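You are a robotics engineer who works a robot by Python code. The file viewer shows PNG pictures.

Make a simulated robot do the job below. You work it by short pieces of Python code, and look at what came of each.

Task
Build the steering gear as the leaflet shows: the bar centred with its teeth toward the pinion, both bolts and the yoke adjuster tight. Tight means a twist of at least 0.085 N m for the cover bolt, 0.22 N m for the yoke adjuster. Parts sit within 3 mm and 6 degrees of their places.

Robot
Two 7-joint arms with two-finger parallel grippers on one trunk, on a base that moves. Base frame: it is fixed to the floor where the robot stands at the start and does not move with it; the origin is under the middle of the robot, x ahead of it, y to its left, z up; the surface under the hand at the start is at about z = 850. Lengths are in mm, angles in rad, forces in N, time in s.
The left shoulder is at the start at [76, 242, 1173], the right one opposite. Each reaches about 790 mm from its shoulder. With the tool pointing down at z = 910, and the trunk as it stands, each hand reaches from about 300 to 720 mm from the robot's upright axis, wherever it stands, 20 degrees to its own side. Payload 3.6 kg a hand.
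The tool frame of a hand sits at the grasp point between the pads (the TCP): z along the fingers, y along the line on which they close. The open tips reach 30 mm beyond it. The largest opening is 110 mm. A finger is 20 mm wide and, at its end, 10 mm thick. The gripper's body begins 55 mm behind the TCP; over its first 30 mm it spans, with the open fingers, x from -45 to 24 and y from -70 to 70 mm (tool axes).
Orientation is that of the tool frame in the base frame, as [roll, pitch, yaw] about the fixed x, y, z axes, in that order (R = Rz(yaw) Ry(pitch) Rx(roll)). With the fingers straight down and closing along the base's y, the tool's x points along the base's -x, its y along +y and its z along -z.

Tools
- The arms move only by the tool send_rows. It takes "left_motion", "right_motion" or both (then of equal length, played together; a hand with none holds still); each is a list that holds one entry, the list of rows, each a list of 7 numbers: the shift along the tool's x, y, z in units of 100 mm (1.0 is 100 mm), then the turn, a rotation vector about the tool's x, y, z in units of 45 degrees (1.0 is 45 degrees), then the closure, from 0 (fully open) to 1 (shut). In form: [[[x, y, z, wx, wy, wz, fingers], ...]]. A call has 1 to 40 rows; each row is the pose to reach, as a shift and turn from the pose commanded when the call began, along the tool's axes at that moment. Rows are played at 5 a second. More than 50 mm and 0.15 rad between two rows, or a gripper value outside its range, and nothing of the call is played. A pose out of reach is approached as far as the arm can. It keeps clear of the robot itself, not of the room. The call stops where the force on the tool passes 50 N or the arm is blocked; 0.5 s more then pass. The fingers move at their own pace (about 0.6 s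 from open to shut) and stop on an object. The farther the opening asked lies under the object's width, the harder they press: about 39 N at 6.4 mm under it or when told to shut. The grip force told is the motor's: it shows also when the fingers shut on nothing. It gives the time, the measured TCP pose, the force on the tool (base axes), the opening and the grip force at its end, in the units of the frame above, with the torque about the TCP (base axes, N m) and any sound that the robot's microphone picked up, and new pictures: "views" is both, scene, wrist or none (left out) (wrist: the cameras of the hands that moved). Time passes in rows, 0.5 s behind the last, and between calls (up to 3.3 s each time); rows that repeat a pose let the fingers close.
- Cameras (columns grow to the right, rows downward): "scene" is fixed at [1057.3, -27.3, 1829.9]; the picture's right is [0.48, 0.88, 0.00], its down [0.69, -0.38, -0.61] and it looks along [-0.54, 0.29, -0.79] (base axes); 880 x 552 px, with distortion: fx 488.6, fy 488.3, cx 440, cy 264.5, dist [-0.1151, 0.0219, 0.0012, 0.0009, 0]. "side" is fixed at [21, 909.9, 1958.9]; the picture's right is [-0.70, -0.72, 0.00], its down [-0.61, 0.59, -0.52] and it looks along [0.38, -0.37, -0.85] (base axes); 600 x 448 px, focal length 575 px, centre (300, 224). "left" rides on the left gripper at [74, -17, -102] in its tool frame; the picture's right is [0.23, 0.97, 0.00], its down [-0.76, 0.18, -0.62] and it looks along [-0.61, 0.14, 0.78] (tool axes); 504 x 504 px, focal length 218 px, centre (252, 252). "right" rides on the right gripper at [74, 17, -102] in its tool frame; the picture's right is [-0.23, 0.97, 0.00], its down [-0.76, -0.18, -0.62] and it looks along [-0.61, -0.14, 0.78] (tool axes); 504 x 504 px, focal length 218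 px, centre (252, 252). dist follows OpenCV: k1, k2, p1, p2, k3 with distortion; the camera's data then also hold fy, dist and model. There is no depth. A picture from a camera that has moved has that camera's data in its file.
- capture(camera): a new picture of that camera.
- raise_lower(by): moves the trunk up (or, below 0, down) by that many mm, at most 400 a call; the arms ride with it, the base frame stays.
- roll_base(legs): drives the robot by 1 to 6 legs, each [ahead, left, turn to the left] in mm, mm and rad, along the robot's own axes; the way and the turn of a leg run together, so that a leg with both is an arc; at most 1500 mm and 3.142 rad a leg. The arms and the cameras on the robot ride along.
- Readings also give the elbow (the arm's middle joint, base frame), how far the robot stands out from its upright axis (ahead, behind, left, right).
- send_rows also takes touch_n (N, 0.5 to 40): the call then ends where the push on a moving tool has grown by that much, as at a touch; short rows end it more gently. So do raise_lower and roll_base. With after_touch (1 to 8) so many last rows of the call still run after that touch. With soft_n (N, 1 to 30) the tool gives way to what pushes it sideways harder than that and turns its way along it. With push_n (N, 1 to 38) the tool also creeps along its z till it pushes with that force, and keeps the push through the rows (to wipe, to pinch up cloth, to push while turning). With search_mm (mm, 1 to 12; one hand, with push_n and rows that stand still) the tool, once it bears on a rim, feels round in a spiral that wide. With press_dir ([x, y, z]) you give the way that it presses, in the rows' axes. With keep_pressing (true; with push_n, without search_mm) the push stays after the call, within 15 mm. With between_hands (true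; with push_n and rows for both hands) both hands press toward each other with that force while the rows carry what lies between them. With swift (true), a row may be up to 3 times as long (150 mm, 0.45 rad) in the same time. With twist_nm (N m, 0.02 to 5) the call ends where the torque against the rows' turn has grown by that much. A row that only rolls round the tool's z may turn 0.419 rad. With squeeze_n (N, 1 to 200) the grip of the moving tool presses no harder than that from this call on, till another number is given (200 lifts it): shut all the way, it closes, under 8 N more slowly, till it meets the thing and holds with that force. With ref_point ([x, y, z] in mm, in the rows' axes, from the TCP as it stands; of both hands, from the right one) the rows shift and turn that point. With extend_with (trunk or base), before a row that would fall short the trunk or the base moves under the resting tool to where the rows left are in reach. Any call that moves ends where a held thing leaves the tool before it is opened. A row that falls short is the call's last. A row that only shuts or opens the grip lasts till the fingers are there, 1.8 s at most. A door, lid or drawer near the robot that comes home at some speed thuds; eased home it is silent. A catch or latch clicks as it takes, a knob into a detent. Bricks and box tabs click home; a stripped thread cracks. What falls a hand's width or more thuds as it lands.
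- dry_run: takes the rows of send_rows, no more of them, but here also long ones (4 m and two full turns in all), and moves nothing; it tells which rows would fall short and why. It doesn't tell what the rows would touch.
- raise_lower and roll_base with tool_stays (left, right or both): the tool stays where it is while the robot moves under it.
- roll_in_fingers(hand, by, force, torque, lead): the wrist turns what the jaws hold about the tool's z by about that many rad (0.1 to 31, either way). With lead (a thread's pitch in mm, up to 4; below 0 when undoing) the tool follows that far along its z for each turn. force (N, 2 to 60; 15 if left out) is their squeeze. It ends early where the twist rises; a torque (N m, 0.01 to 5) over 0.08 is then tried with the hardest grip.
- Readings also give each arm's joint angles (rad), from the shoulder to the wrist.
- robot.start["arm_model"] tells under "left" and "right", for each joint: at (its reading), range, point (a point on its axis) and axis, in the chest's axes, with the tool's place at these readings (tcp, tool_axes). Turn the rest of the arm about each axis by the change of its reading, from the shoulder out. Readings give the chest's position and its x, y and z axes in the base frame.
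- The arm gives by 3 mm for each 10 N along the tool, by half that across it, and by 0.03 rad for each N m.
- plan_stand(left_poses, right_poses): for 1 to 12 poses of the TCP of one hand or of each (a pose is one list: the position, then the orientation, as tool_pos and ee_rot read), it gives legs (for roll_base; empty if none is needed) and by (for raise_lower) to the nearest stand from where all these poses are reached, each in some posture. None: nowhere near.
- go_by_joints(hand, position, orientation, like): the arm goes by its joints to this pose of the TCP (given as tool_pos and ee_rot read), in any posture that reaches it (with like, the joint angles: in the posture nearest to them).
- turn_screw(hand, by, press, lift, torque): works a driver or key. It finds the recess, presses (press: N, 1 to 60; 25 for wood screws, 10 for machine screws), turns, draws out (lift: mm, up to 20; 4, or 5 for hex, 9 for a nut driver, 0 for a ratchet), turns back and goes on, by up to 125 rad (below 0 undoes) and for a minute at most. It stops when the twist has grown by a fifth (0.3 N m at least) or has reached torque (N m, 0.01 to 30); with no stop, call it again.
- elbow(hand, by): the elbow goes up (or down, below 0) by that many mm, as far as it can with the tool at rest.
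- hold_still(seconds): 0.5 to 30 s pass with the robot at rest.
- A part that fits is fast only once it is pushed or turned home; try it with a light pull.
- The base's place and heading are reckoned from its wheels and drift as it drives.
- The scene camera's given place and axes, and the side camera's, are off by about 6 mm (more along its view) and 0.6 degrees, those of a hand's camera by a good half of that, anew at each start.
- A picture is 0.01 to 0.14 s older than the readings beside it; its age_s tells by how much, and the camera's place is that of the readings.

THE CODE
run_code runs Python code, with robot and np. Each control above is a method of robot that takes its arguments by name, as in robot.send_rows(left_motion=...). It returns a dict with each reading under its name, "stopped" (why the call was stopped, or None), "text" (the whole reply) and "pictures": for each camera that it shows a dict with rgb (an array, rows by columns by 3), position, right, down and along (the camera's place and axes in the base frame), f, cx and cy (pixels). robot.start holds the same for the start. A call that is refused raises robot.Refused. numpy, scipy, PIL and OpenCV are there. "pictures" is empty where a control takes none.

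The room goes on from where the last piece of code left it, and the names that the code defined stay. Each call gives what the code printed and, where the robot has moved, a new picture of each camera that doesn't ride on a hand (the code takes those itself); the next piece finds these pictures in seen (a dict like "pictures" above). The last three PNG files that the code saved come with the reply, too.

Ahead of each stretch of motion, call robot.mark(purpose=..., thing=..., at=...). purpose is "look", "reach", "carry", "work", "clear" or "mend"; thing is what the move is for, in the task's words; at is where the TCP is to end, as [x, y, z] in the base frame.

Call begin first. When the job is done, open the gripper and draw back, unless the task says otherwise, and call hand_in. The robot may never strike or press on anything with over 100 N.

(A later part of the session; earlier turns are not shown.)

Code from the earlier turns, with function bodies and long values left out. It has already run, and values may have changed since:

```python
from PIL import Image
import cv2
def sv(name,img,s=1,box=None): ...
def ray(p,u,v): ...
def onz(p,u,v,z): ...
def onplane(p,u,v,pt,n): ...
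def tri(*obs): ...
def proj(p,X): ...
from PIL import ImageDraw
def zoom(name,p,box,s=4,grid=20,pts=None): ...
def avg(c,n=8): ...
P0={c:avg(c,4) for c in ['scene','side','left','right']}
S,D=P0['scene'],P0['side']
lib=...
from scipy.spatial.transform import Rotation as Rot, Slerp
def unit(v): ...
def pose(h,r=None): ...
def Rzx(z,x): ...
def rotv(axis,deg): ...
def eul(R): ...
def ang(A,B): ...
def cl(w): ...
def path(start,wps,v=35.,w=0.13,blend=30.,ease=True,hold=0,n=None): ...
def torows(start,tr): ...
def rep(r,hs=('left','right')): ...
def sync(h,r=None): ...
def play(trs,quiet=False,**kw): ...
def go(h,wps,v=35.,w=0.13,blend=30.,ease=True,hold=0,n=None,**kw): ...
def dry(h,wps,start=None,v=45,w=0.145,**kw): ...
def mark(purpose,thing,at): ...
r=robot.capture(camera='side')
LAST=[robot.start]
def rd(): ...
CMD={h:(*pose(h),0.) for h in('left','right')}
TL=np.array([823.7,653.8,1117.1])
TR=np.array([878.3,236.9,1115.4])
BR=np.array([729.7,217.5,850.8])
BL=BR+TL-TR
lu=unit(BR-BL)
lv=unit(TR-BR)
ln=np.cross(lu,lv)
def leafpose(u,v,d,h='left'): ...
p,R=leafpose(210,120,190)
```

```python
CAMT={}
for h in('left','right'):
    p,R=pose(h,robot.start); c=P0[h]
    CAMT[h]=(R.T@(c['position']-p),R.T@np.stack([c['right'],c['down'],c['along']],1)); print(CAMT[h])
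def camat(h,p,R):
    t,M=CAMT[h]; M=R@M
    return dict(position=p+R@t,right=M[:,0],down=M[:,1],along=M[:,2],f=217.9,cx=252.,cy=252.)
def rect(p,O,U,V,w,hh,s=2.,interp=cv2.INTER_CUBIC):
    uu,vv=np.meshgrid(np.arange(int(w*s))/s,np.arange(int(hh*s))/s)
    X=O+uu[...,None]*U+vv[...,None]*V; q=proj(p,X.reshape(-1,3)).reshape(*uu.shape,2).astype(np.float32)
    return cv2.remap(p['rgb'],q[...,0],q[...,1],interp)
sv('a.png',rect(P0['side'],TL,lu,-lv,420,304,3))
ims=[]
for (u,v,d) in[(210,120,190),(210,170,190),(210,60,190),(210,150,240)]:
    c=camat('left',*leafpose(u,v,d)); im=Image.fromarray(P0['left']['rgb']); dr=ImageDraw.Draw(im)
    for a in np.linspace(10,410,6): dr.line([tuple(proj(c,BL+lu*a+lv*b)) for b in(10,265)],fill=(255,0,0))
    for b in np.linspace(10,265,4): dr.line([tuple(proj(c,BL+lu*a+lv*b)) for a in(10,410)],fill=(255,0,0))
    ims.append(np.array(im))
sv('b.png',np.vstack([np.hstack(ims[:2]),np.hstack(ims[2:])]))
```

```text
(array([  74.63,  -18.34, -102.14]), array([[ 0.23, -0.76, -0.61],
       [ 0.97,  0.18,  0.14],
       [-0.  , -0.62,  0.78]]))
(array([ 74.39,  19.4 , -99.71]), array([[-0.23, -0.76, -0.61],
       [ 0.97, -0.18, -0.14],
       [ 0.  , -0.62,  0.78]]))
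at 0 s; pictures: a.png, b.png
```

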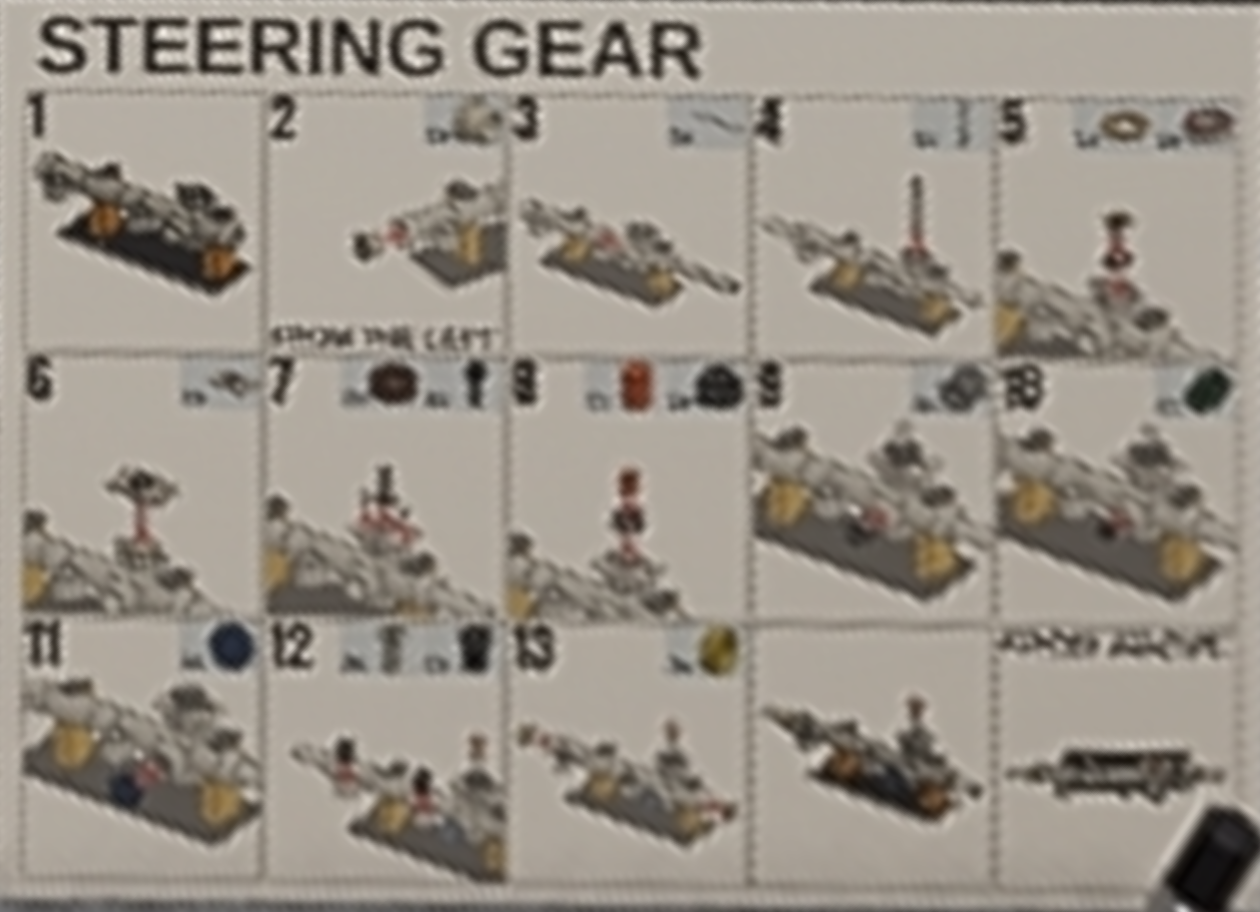

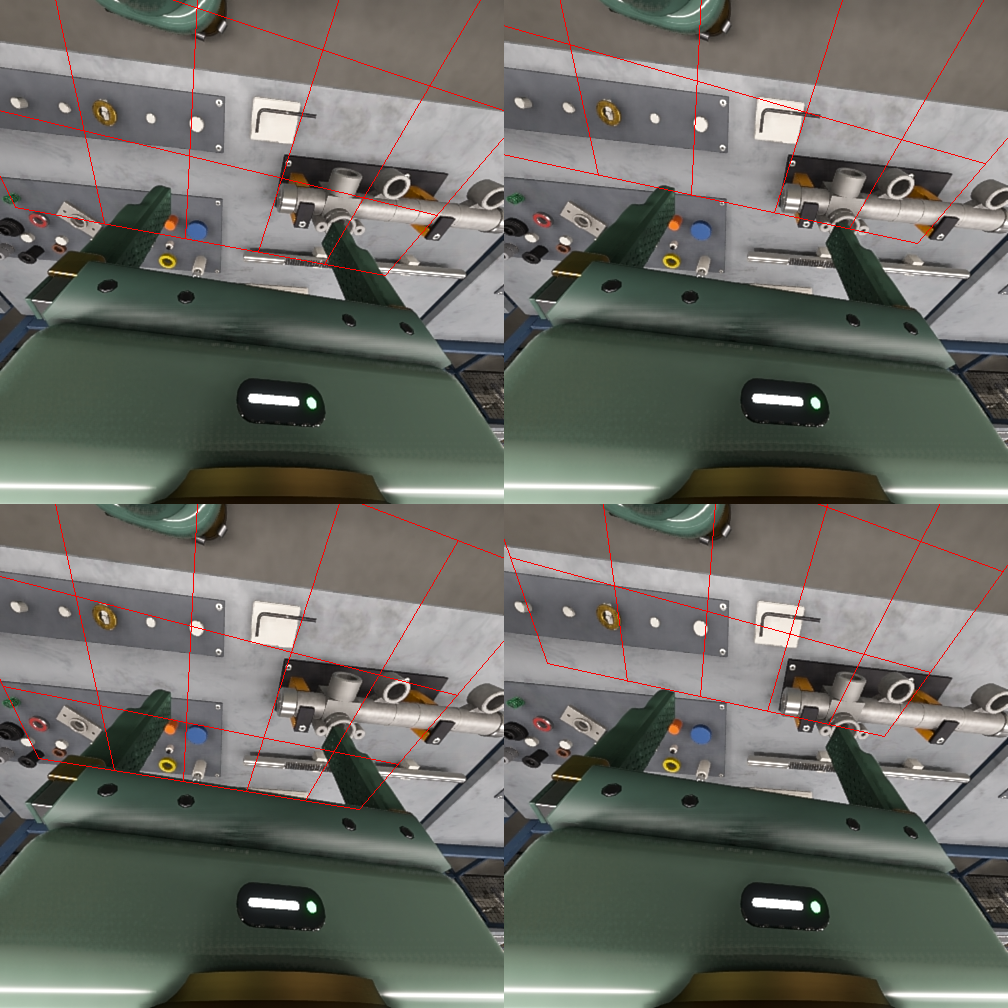

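```python
p,R=leafpose(200,170,178); print(p)
mark('look','leaflet',p)
r=go('left',[((520,430,1150),Rot.from_matrix(CMD['left'][1]).as_matrix()@Rot.from_rotvec(Rot.from_matrix(CMD['left'][1].T@R).as_rotvec()*.55).as_matrix()),(p,R)],v=42,blend=80)
L1=avg('left',6); sv('a.png',L1['rgb'],2)
sv('b.png',rect(L1,TL,lu,-lv,420,304,3.5))
```

```text
[ 752.52  459.78 1101.48]
t 3.7 stopped: None
  left [ 752.7  458.4 1104.2] rot [-3.141, 1.051, -3.008] F [0.2, 0.3, 0.0] T [-0.02, 0.0, -0.01] w 110.1 gf 0.0 q [-0.909, 2.456, 0.562, 1.056, 1.66, -0.293, 0.833]
   | left joints allow a turn about the tool's z of: [3.84, -2.443]
at 4 s; pictures: scene, side, a.png, b.png
```

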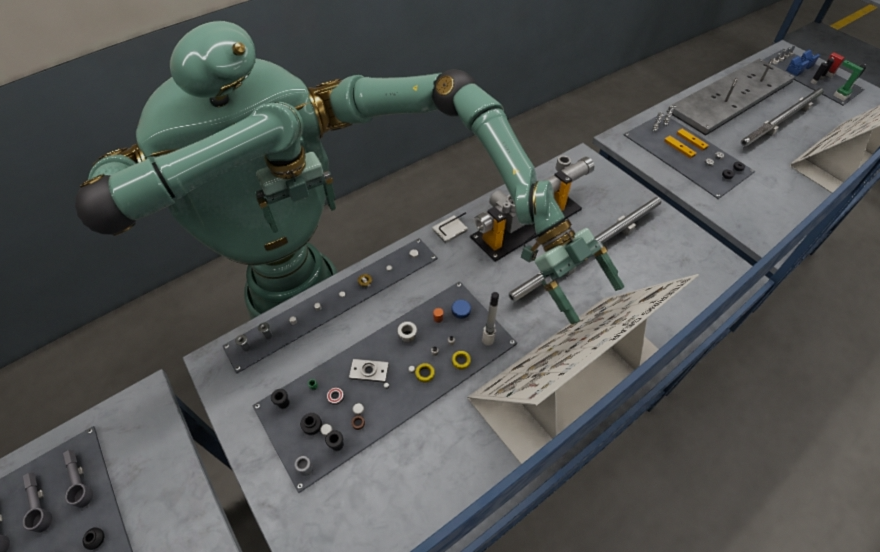

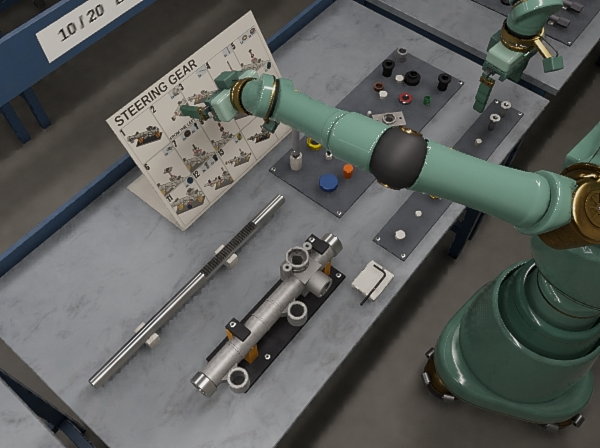

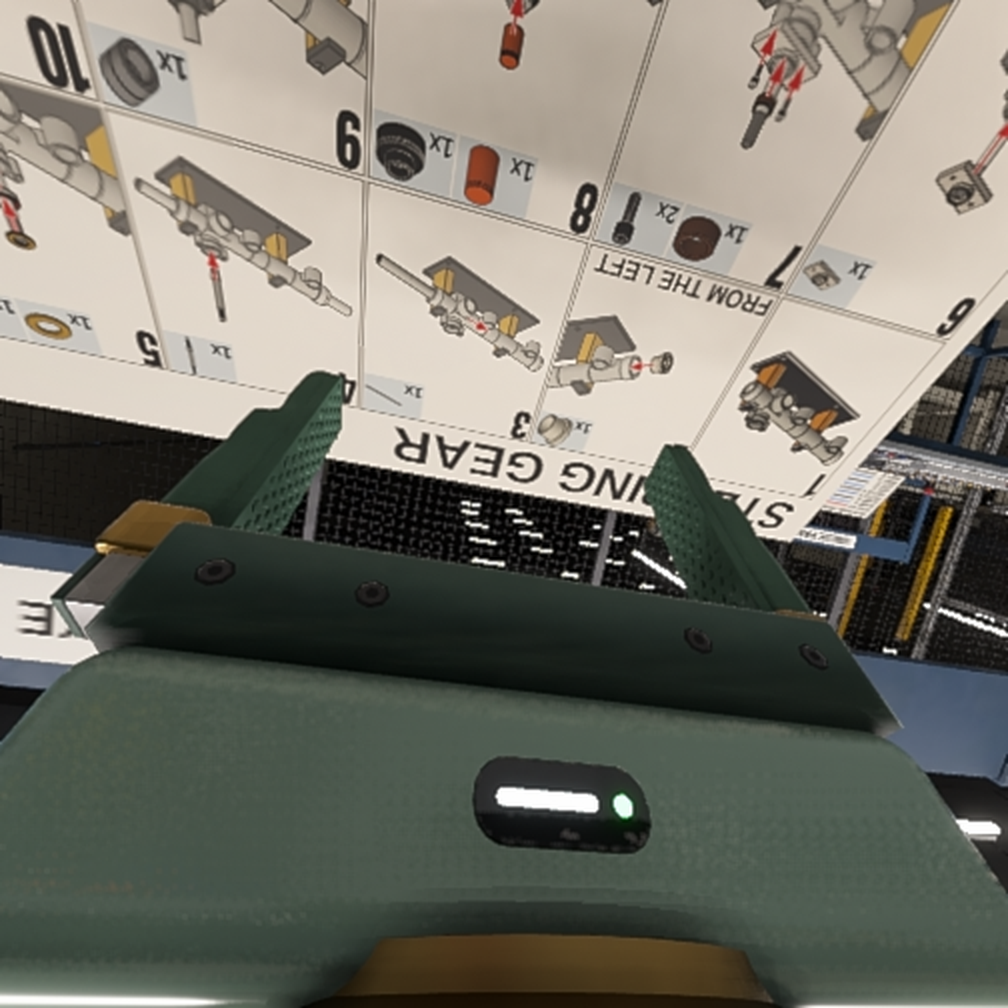

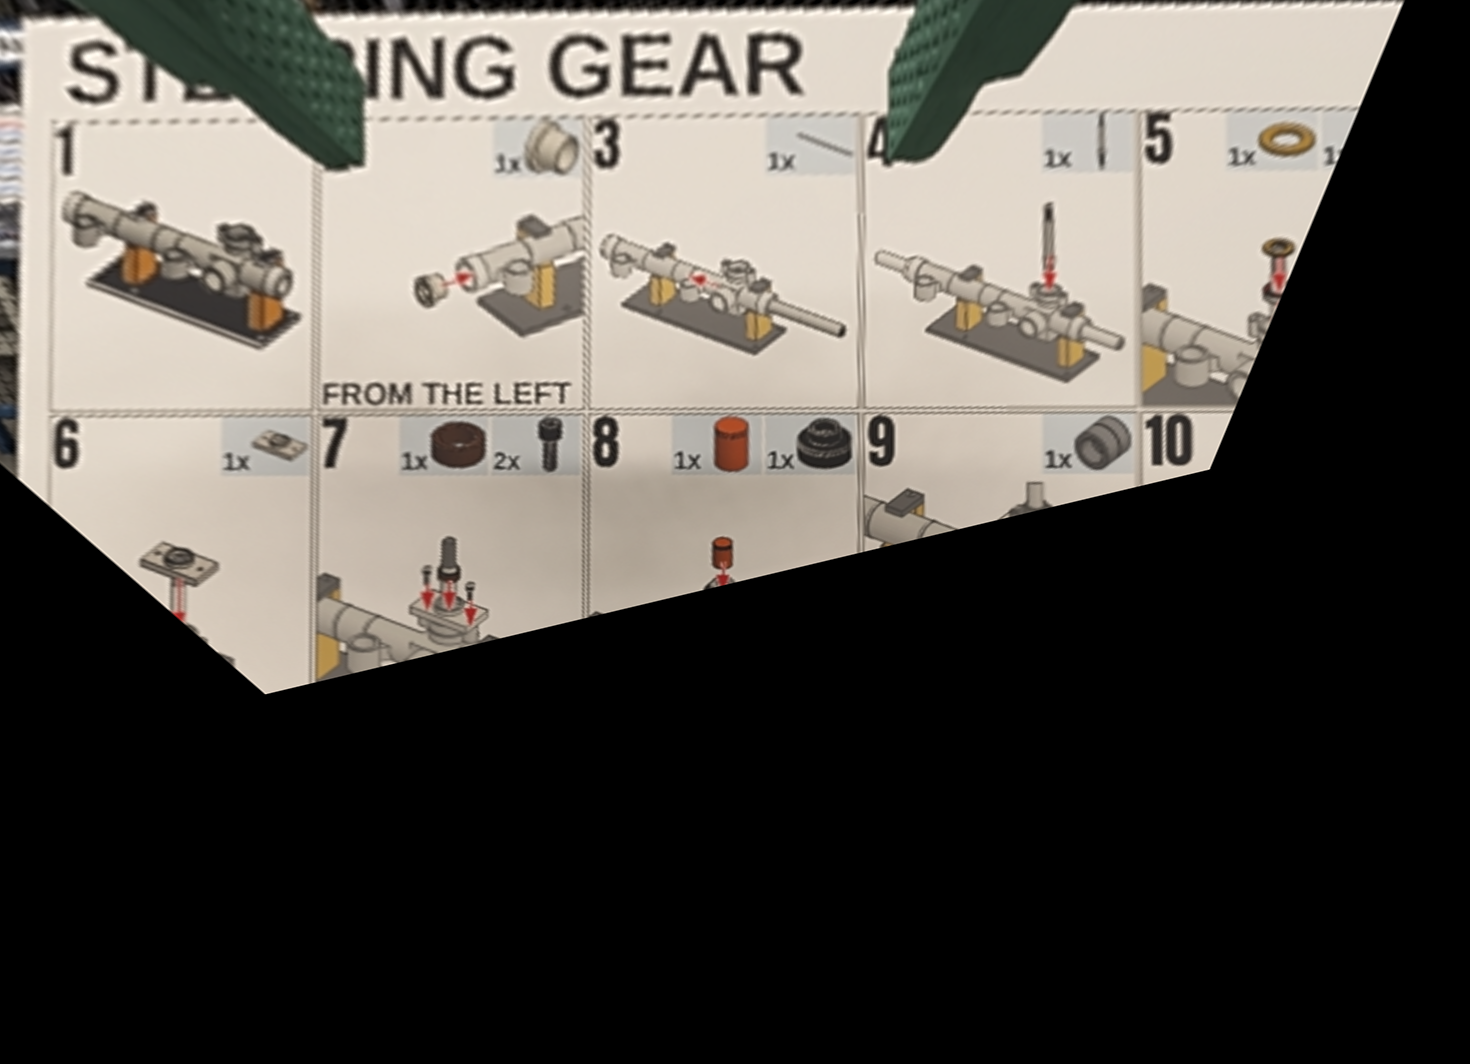

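```python
def camrel(h,c,r=None):
    p,R=pose(h,r); return R.T@(c['position']-p), np.degrees(Rot.from_matrix(CAMT[h][1].T@R.T@np.stack([c['right'],c['down'],c['along']],1)).as_rotvec())
print(camrel('left',L1))
R=rotv(lu,-24)@Rzx(-ln,-lv); print(R[:,2])
c=BL+lu*205+lv*140+ln*215; p=c-R@np.array([74,-17,-102]); print(c,p)
assert R[2,2]<-0.7
mark('look','leaflet',p)
r=go('left',[(p,R)])
L2=avg('left',6); print(camrel('left',L2))
sv('b.png',rect(L2,TL-lv*100,lu,-lv,420,204,3.8))
sv('a.png',rect(L1,TL-lv*25+lu*80,lu,-lv,260,100,6.2))
```

```text
(array([  75.62,  -17.56, -102.53]), array([-0.11, -0.13, -0.2 ]))
[ 0.59  0.08 -0.8 ]
[ 584.7   415.35 1079.44] [ 701.51  448.2  1041.45]
t 5.4 stopped: None
  left [ 700.6  447.5 1041.9] rot [3.137, 0.638, -3.012] F [0.0, 0.4, -0.2] T [0.03, -0.03, -0.02] w 110.1 gf 0.0 q [-0.958, 2.412, 0.698, 1.068, 2.124, -0.784, 0.576]
   | left joints allow a turn about the tool's z of: [3.665, -2.618]
(array([  74.7 ,  -18.02, -101.65]), array([-0.12,  0.18, -0.18]))
at 5 s; pictures: scene, side, b.png, a.png
```

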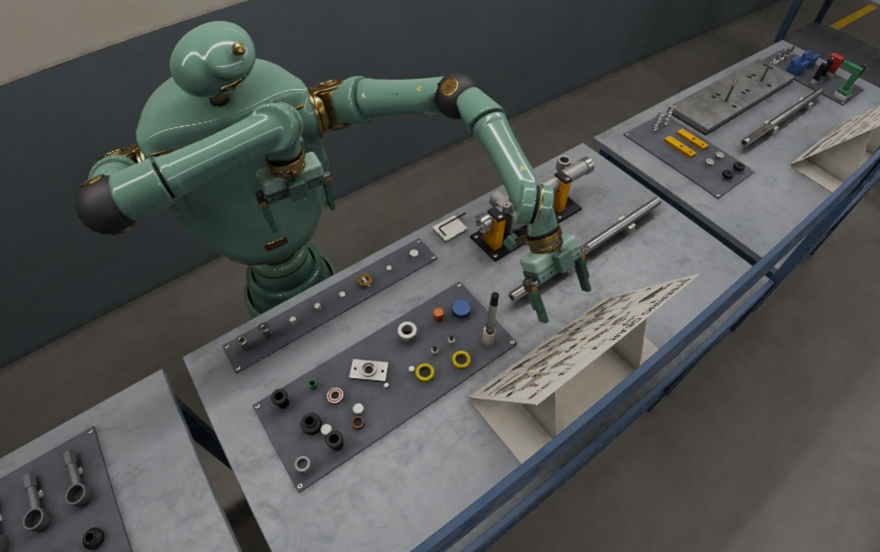

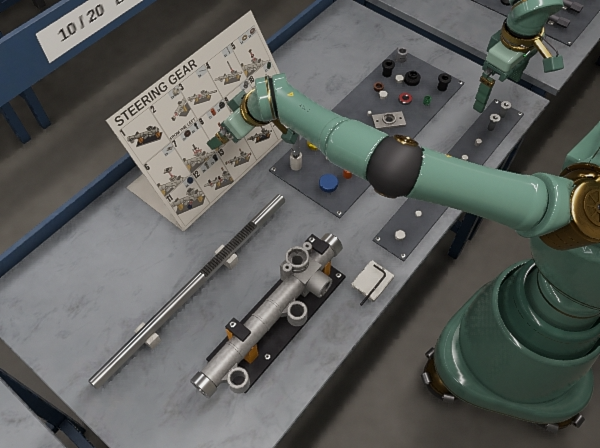

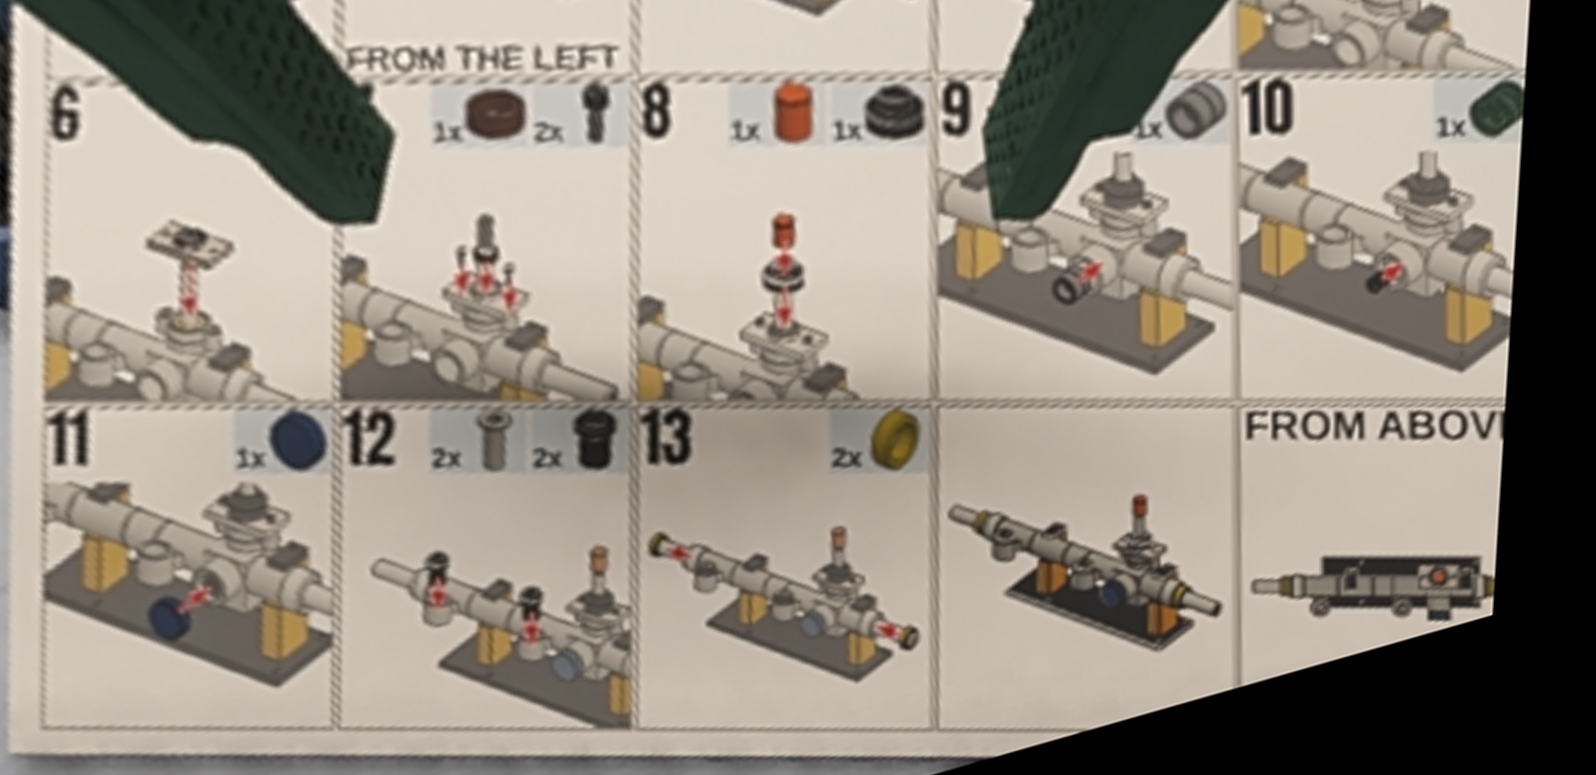

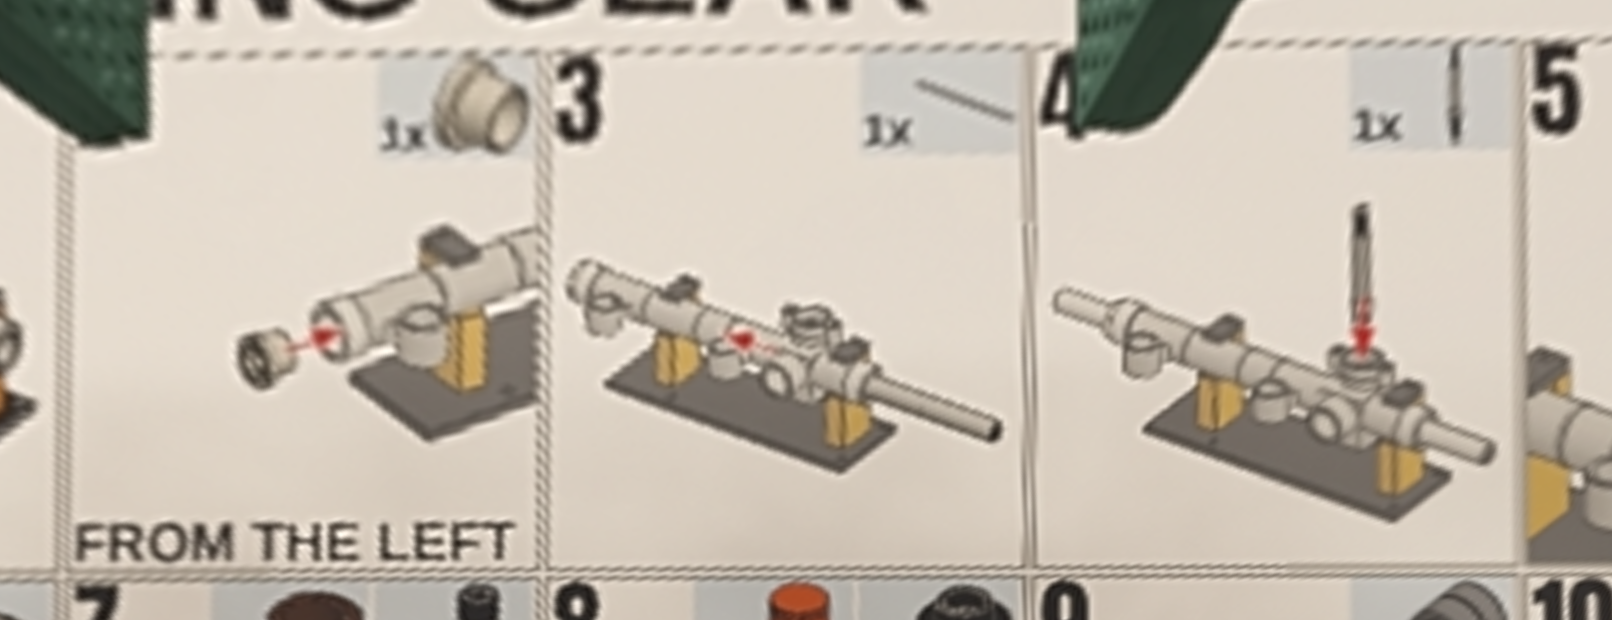

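```python
def camcmd(h,c):
    p,R,_=CMD[h]; return R.T@(c['position']-p), np.degrees(Rot.from_matrix(CAMT[h][1].T@R.T@np.stack([c['right'],c['down'],c['along']],1)).as_rotvec())
print(camcmd('left',L2))
p,R=leafpose(200,170,178); print(R.T@(L1['position']-p))
sv('a.png',L2['rgb'],2.5,(0,0,504,300))
sv('b.png',rect(L2,TL-lv*205+lu*80,lu,-lv,330,90,5))
sv('c.png',rect(L2,TL-lv*115+lu*160,lu,-lv,245,95,6.5))
print(LAST[0]['text'])
```

```text
(array([  75.4 ,  -18.58, -102.49]), array([-0.21,  0.15, -0.1 ]))
[  72.76  -19.12 -104.21]
time_s: 5.4
left_tool_pos: [700.6, 447.5, 1041.9]
left_ee_rot: [3.137, 0.638, -3.012]
left_force: [0.0, 0.4, -0.2]
left_torque: [0.03, -0.03, -0.02]
left_width: 110.1
left_finger_force: 0.0
left_joint angles: [-0.958, 2.412, 0.698, 1.068, 2.124, -0.784, 0.576]
left_elbow: [304.1, 436.4, 1264.0]
right_tool_pos: [342.9, 62.0, 1154.8]
right_ee_rot: [3.141, -0.001, -3.141]
right_force: [-0.2, -0.2, -0.7]
right_torque: [0.01, -0.03, -0.03]
right_width: 109.9
right_finger_force: 0.0
right_joint angles: [2.203, 0.04, -1.473, 1.703, -1.731, 1.974, -2.091]
right_elbow: [352.1, -227.5, 1318.8]
left joints allow a turn about the tool's z of: [3.665, -2.618]
trunk travel left (down, up): [-289.0, 474.0]
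robot x, y, heading: [-3.5, 4.7, -0.002]
stands out: [735.0, 270.0, 518.0, 300.0]
chest position: [57.3, 0.1, 1175.3]
chest axes: [[0.9874, 0.0, -0.158], [0.0, 1.0, -0.0002], [0.158, 0.0002, 0.9874]]
at 5 s; pictures: a.png, b.png, c.png
```

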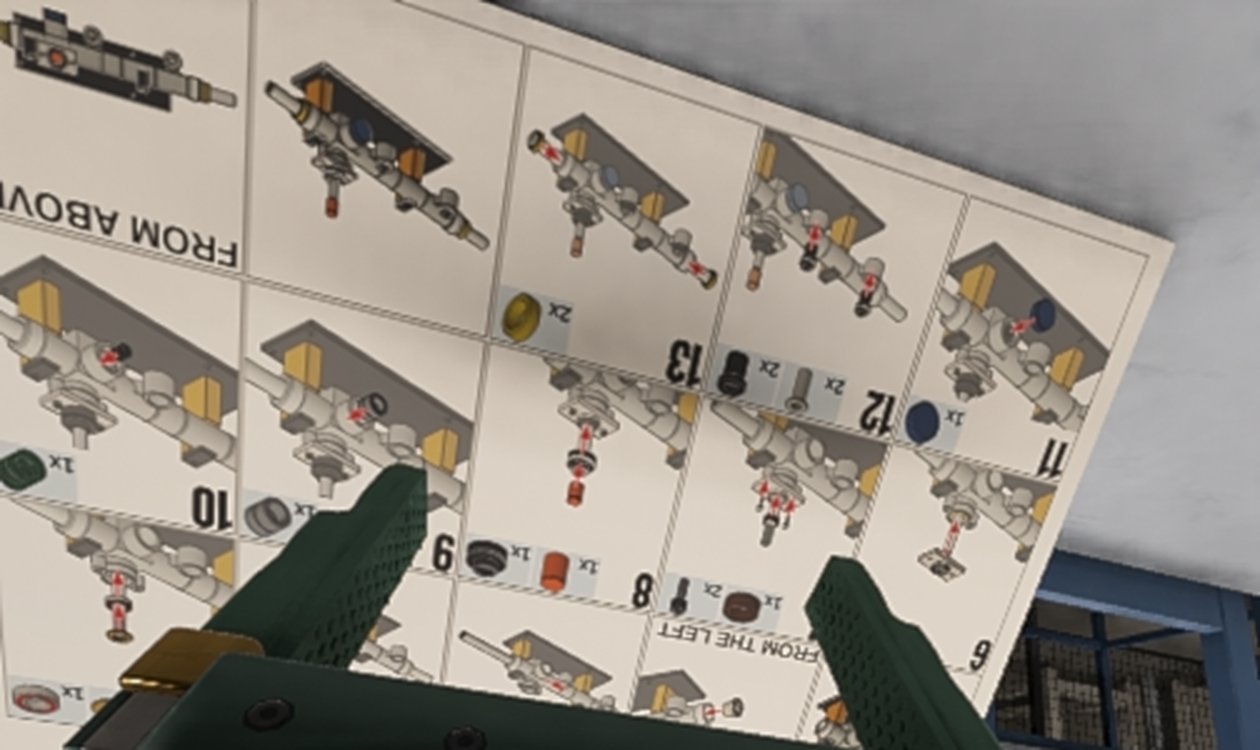

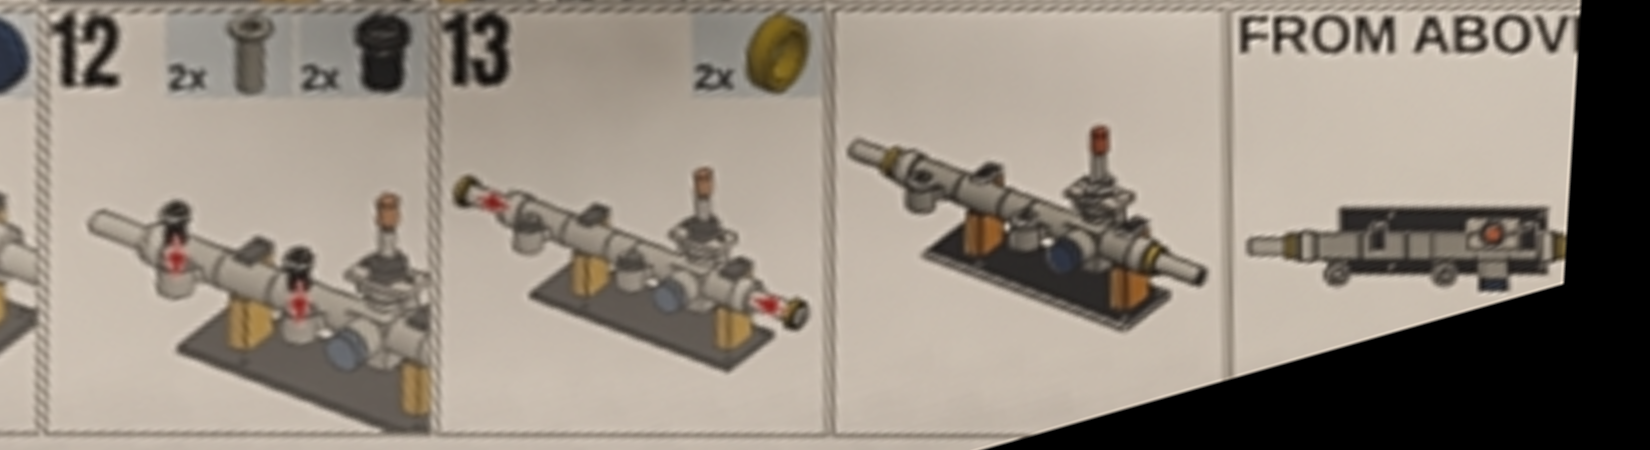

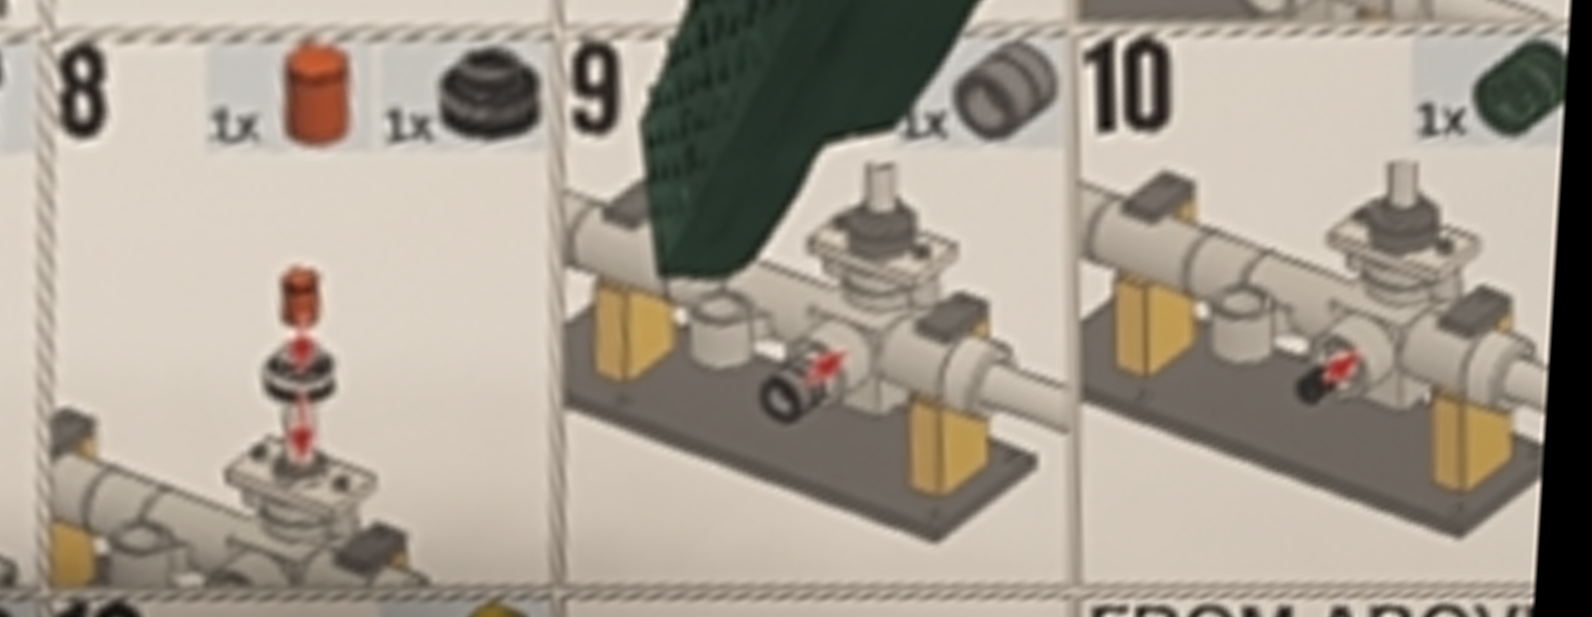

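```python
V={'scene':P0['scene'],'side':P0['side'],'L0':P0['left'],'R0':P0['right'],'L1':L1,'L2':L2}
GRP={'scene':('scene',None),'side':('side',None),'L0':('left',0),'R0':('right',0),'L1':('left',0),'L2':('left',0)}
def spot(p,u,v,r=2.0,dark=True):
    g=p['rgb'].astype(float).mean(2); s=8; R_=int(r+4)
    x0,y0=int(round(u))-R_,int(round(v))-R_
    pt=cv2.resize(g[y0:y0+2*R_+1,x0:x0+2*R_+1],None,fx=s,fy=s,interpolation=cv2.INTER_CUBIC)
    d=cv2.GaussianBlur(pt,(0,0),s*r*.35)-cv2.GaussianBlur(pt,(0,0),s*r*.9)
    if dark: d=-d
    yy,xx=np.mgrid[:pt.shape[0],:pt.shape[1]]; X=(xx+.5)/s-.5+x0; Y=(yy+.5)/s-.5+y0
    d[(X-u)**2+(Y-v)**2>1.6**2]=-1e9; i=np.argmax(d); return float(X.flat[i]),float(Y.flat[i])
OBS={}
raw={'sA':{'scene':(458.3,283.7),'side':(338.5,212),'L0':(218,202.5),'R0':(423.3,173.3)},
 'sB':{'scene':(511.3,341),'side':(272.5,168.3),'L0':(217.5,271)},
 'sC':{'scene':(256.5,405.2),'side':(460.3,82.3)},
 'tA':{'scene':(433,257),'side':(377.5,238),'L0':(218.5,147.5),'R0':(431.7,107)},
 'tB':{'scene':(418,240.5),'side':(402.5,255),'L0':(219,102),'R0':(438.5,51.8)},
 'tC':{'scene':(237.3,367.3),'side':(496.2,101),'R0':(143.7,212.7)},
 'tD':{'scene':(226,345.5),'side':(519.5,113.2),'R0':(121,183)},
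 'fA':{'scene':(475,236),'side':(338,274.5),'L0':(288,162.7)},
 'clR':{'scene':(499.5,215.7),'side':(311.3,238.5),'L0':(301.7,223.5)},
 'clL':{'scene':(566.7,178),'side':(232,323.5),'L0':(436,236.2)},
 'hR':{'scene':(505.7,204),'side':(306.5,245),'L0':(321,226.5)},
 'hL':{'scene':(524.2,194),'side':(286.5,266.5),'L0':(358.7,230)},
 'cv1':{'scene':(354.5,367.8),'R0':(265,244.5)},
 'cv2':{'scene':(381.8,370.3),'side':(376.7,120.3)},
 'sl1':{'scene':(240.7,339.5),'side':(505.3,104.3),'R0':(140,201.7)},
 'sl2':{'scene':(263,327),'side':(494.5,117.2),'R0':(166,191.8)},
}
for n,d in raw.items():
    for vn,(u,v) in d.items(): OBS[(n,vn)]=spot(V[vn],u,v)
def sheet(keys,name='a.png',h=9,s=8,cols=11):
    ims=[]
    for k in keys:
        u,v=OBS[k][:2]; im=zoom(None,V[k[1]],(int(u)-h,int(v)-h,int(u)+h,int(v)+h),s,0,[(u,v)]); ImageDraw.Draw(im).text((2,2),'%s %s'%k,fill=(255,255,0)); ims.append(np.array(im))
    while len(ims)%cols: ims.append(ims[0]*0)
    sv(name,np.vstack([np.hstack(ims[i:i+cols]) for i in range(0,len(ims),cols)]))
sheet(list(OBS))
```

```text
at 5 s; pictures: a.png
```

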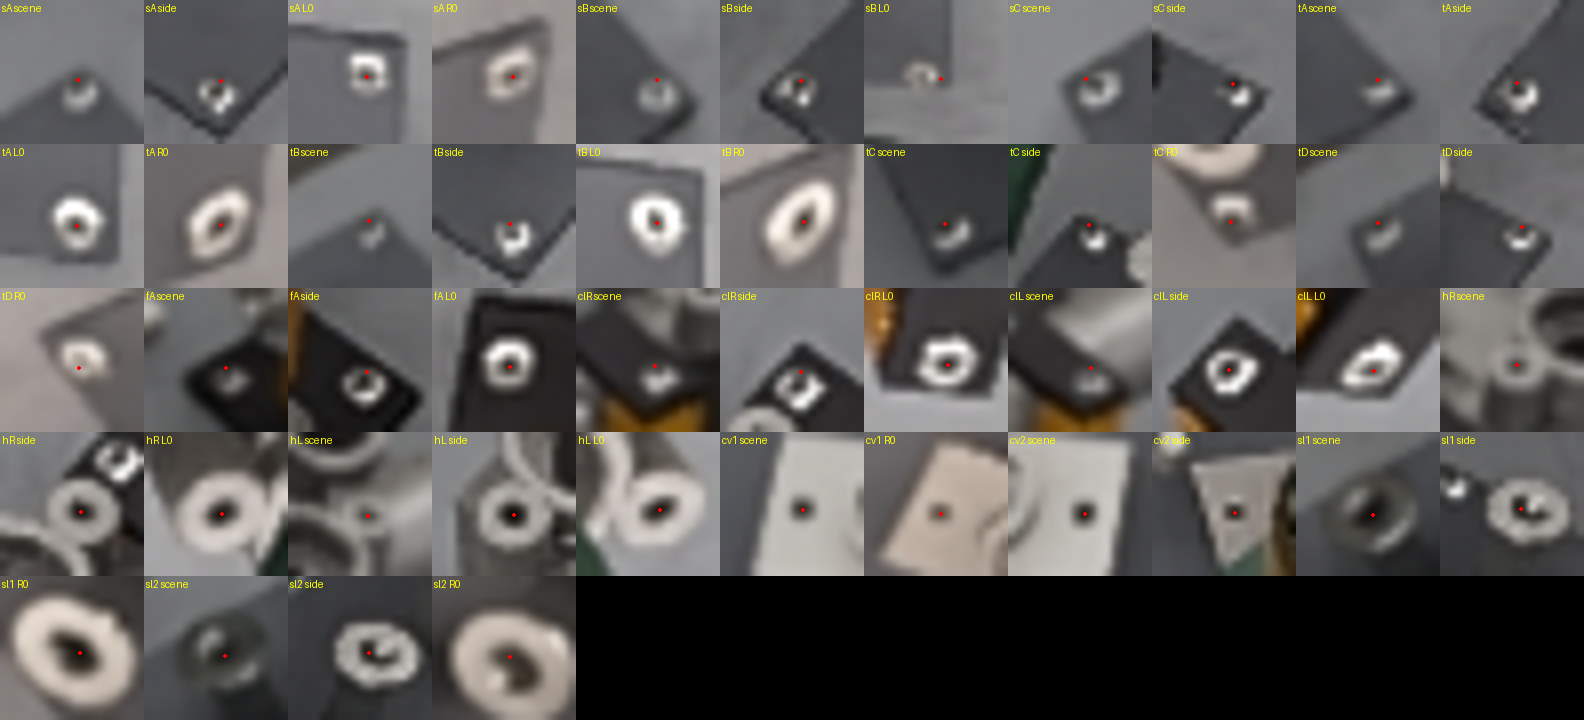

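```python
from scipy.optimize import least_squares
for n,d in raw.items():
    if n[0] in 'stf' or n[:2]=='cl':
        for vn,uv in d.items(): OBS[(n,vn)]=uv
more={'p1':{'scene':(413.2,252),'side':(399.3,233.7),'L0':(196.5,124),'R0':(410.5,91.3)},
'p2':{'scene':(388.5,266.7),'side':(417.7,212.6),'L0':(150.5,118),'R0':(355.8,112.3)},
'blue':{'scene':(460.7,306.7),'side':(327.8,181.2)},
'orange':{'scene':(437.7,311.3),'side':(347.5,167.2)},
'y1':{'scene':(460.7,357.8),'side':(314.3,140.2),'L0':(167,261)},
'y2':{'scene':(424.3,370.5),'side':(341.5,125),'R0':(324,262)},
'bush':{'scene':(406.6,328.6),'R0':(329.7,229)},
'ear1':{'scene':(519.3,182.2),'side':(297,308.7),'L0':(396,187)},
'ear2':{'scene':(563.5,159),'side':(237,376.8)},
'pb':{'scene':(515,198.5),'side':(296.5,255.7)},
'washer':{'scene':(364.3,279.3),'side':(435,191.5),'L0':(104.3,112.3),'R0':(311,130.3)},
'bb1':{'scene':(278.5,395.8),'side':(444,77.3),'R0':(193.5,263.5)},
'bb2':{'scene':(333.5,437.5),'side':(387.8,63)},
'yoke':{'scene':(301.7,463),'side':(401.5,50.5)},
'seal':{'scene':(357.2,421.3),'side':(377.5,85.3),'R0':(257,281)},
'bear':{'scene':(334.3,394.2),'R0':(242.7,260.8)},
'spring':{'scene':(311.3,382.3),'R0':(223.5,250.5)},
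'dust':{'scene':(308.7,420),'R0':(220,277.5)},
'pin':{'scene':(494.3,294.3),'side':(294.7,114)},
'b1':{'scene':(450.7,336.7),'side':(328.2,152)},'b2':{'scene':(434,347.7),'side':(339.7,141)},
'barR':{'scene':(511,296),'side':(281,197),'R0':(461.3,222.5),'L0':(244,257)},
'barL':{'scene':(659,199),'side':(92.5,383),'L0':(464,275)},
}
for n,d in more.items():
    for vn,uv in d.items(): OBS[(n,vn)]=uv
ba_src=r'''
def adjcam(p,g,e=None,b=None):
    M=np.stack([p['right'],p['down'],p['along']],1); U,_,Vt=np.linalg.svd(M); M=U@Vt
    pos=np.array(p['position'],float)+M@g[:3]; M=M@Rot.from_rotvec(np.radians(g[3:6])).as_matrix()
    if e is not None: pos=pos+e[:3]; M=Rot.from_rotvec(np.radians(e[3:])).as_matrix()@M
    if b is not None:
        Rb=Rot.from_rotvec([0,0,np.radians(b[2])]).as_matrix(); pos=Rb@(pos-[300,400,0])+[300+b[0],400+b[1],0]; M=Rb@M
    q=dict(p); q.update(position=pos,right=M[:,0],down=M[:,1],along=M[:,2]); return q
def BA(verbose=True,ref=0):
    global PT,GE,CV,BE
    names=sorted({n for n,v in OBS if sum(1 for k in OBS if k[0]==n)>1}); vs=sorted({v for n,v in OBS if n in names})
    hv=[v for v in vs if GRP[v][1] is not None]; st=sorted({GRP[v][1] for v in hv}-{ref})
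    gs=['scene','side','left','right']
    X0=[tri(*[(V[v],*OBS[(n,v)][:2]) for v in vs if (n,v) in OBS])[0] for n in names]
    x0=np.concatenate([np.zeros(24+6*len(hv)+3*len(st)),np.ravel(X0)]); o=24+6*len(hv)+3*len(st)
    idx={v:[i for i,n in enumerate(names) if (n,v) in OBS] for v in vs}
    uv={v:np.array([OBS[(names[i],v)][:2] for i in idx[v]]) for v in vs}
    sg={v:np.array([(list(OBS[(names[i],v)])+[.4])[2] for i in idx[v]])[:,None] for v in vs}
    def cams(x):
        C={}
        for v in vs:
            g=x[6*gs.index(GRP[v][0]):][:6]; e=x[24+6*hv.index(v):][:6] if v in hv else None
            b=x[24+6*len(hv)+3*st.index(GRP[v][1]):][:3] if GRP[v][1] in st else None
            C[v]=adjcam(V[v],g,e,b)
        return C
    pri=np.concatenate([[5,5,8,.5,.5,.5]*2,[2,2,2,.3,.3,.3]*2,[.4,.4,.4,.08,.08,.08]*len(hv),[10,10,1]*len(st)])
    def res(x):
        C=cams(x); X=x[o:].reshape(-1,3)
        return np.concatenate([((np.atleast_2d(proj(C[v],X[idx[v]]))-uv[v])/sg[v]).ravel() for v in vs]+[x[:o]/pri])
    s=least_squares(res,x0,loss='soft_l1',f_scale=2.,x_scale='jac'); x=s.x
    PT=dict(zip(names,x[o:].reshape(-1,3))); GE={g:x[6*i:6*i+6] for i,g in enumerate(gs)}; CV=cams(x)
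    BE={k:x[24+6*len(hv)+3*i:][:3] for i,k in enumerate(st)}
    if verbose:
        print(GE,BE)
        for v in vs:
            e=np.linalg.norm(np.atleast_2d(proj(CV[v],[PT[names[i]] for i in idx[v]]))-uv[v],axis=1)
            print(v,'rms %.2f'%np.sqrt((e**2).mean()),[(names[i],round(float(a),1)) for i,a in zip(idx[v],e) if a>1])
'''
exec(ba_src); BA()
for n,X in PT.items(): print(n,X)
```

```text
{'scene': array([6.1 , 4.73, 3.12, 0.19, 0.2 , 0.4 ]), 'side': array([ 3.07, -2.77,  1.23, -0.16, -0.28, -0.23]), 'left': array([ 0.43,  0.52,  0.08, -0.07, -0.18,  0.02]), 'right': array([-0.67, -0.66, -0.72, -0.46, -0.08,  0.03])} {}
L0 rms 0.32 []
R0 rms 0.20 []
scene rms 0.31 [('barL', 1.3)]
side rms 0.24 []
b1 [601.96 258.24 873.43]
b2 [607.32 213.05 871.95]
barL [513.74 975.45 887.18]
barR [581.14 432.21 882.48]
bb1 [ 559.25 -123.93  887.45]
bb2 [694.14 -55.79 890.12]
bear [598.   -20.21 861.53]
blue [543.15 318.73 870.98]
bush [539.51 179.73 879.97]
clL [391.21 725.06 971.77]
clR [418.94 496.33 971.86]
cv1 [563.09  41.53 860.98]
cv2 [595.83  90.92 859.61]
dust [630.07 -87.11 871.83]
ear1 [334.23 615.91 958.9 ]
ear2 [314.25 780.27 957.57]
fA [362.83 469.32 856.79]
hL [400.44 580.16 989.49]
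hR [407.76 520.69 989.42]
orange [534.34 262.75 881.85]
p1 [336.9  300.95 861.48]
p2 [346.13 226.31 857.84]
pb [403.76 550.49 990.63]
pin [ 638.73  332.46 1033.8 ]
sA [473.3  353.62 854.13]
sB [669.41 377.93 854.44]
sC [ 537.09 -176.81  849.75]
seal [674.93  -1.26 861.02]
sl1 [ 393.4  -157.69  890.57]
sl2 [ 386.66 -103.1   890.75]
spring [552.74 -53.36 867.77]
tA [366.54 340.77 853.5 ]
tB [299.88 332.62 853.25]
tC [ 430.92 -189.57  850.94]
tD [ 364.17 -198.27  850.73]
washer [354.2  156.28 862.28]
y1 [654.36 252.39 866.2 ]
y2 [642.68 169.42 865.9 ]
yoke [ 707.31 -129.13  878.66]
at 5 s; pictures: none, as the robot has not moved
```

```python
TH=np.radians(6.95); ea=np.array([np.cos(TH),np.sin(TH),0]); el=np.array([-np.sin(TH),np.cos(TH),0]); ez=np.array([0,0,1.])
O=np.array([404.0,550.4,0])
def H(a,l,z): return O+ea*a+el*l+ez*z
def toH(X): X=np.array(X,float)-O; return np.array([X@ea,X@el,X[...,2]]).T
def circ(c,n,r,k=48):
    n=unit(n); a=unit(np.cross(n,[0.3,0.5,0.81])); b=np.cross(n,a); t=np.linspace(0,2*np.pi,k,endpoint=False)
    return np.array(c)+r*(np.cos(t)[:,None]*a+np.sin(t)[:,None]*b)
def over(p,X,s=6,m=12,name=None,grid=10,box=None):
    q=np.atleast_2d(proj(p,X))
    box=box or (int(q[:,0].min()-m),int(q[:,1].min()-m),int(q[:,0].max()+m),int(q[:,1].max()+m))
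    return zoom(name,p,box,s,grid,q)
def cat(name,ims):
    W=sum(i.width for i in ims);Hh=max(i.height for i in ims); o=Image.new('RGB',(W,Hh)); x=0
    for i in ims: o.paste(i,(x,0)); x+=i.width
    o.save(name)
for n in PT: print(n,toH(PT[n]))
a0,z0=-18,942
XR=np.vstack([circ(H(a0,-88,z0),el,23),circ(H(a0,-68,z0),el,23)])
XL=np.vstack([circ(H(a0,282,z0),el,23),circ(H(a0,262,z0),el,23)])
cat('a.png',[over(CV[v],XR,9) for v in('scene','side','L0')])
cat('b.png',[over(CV[v],XL,9) for v in('scene','side')])
XY=np.vstack([circ(H(-72,0,z0),ea,20),circ(H(-42,0,z0),ea,20),circ(H(0,0,990),ez,20)])
cat('c.png',[over(CV[v],XY,7) for v in('scene','side','L0')])
```

```text
b1 [ 161.15 -313.97  873.43]
b2 [ 161.01 -359.47  871.95]
barL [160.37 408.65 887.18]
barR [ 161.54 -138.76  882.48]
bb1 [  72.52 -688.16  887.45]
bb2 [ 214.66 -636.84  890.12]
bear [ 123.53 -589.89  861.53]
blue [ 110.1  -246.81  870.98]
bush [  89.66 -384.34  879.97]
clL [  8.44 174.93 971.77]
clR [  8.29 -55.48 971.86]
cv1 [  96.35 -524.38  860.98]
cv2 [ 134.82 -479.31  859.61]
dust [ 147.27 -660.18  871.83]
ear1 [-61.33  73.47 958.9 ]
ear2 [-61.27 239.04 957.57]
fA [-50.68 -75.5  856.79]
hL [  0.06  29.97 989.49]
hR [  0.14 -29.95 989.42]
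orange [  94.58 -301.31  881.85]
p1 [ -96.8  -239.5   861.48]
p2 [ -96.66 -314.71  857.84]
pb [ -0.23   0.12 990.63]
pin [ 206.63 -244.74 1033.8 ]
sA [  44.98 -203.72  854.13]
sB [ 242.59 -203.31  854.44]
sC [  44.12 -737.97  849.75]
seal [ 202.18 -580.39  861.02]
sl1 [ -96.2  -701.61  890.57]
sl2 [ -96.28 -646.6   890.75]
spring [  74.59 -617.32  867.77]
tA [ -62.55 -203.56  853.5 ]
tB [-129.71 -203.58  853.25]
tC [ -62.81 -737.79  850.94]
tD [-130.13 -738.35  850.73]
washer [ -97.13 -385.2   862.28]
y1 [ 212.46 -326.11  866.2 ]
y2 [ 190.82 -407.06  865.9 ]
yoke [ 218.86 -711.24  878.66]
at 5 s; pictures: a.png, b.png, c.png
```

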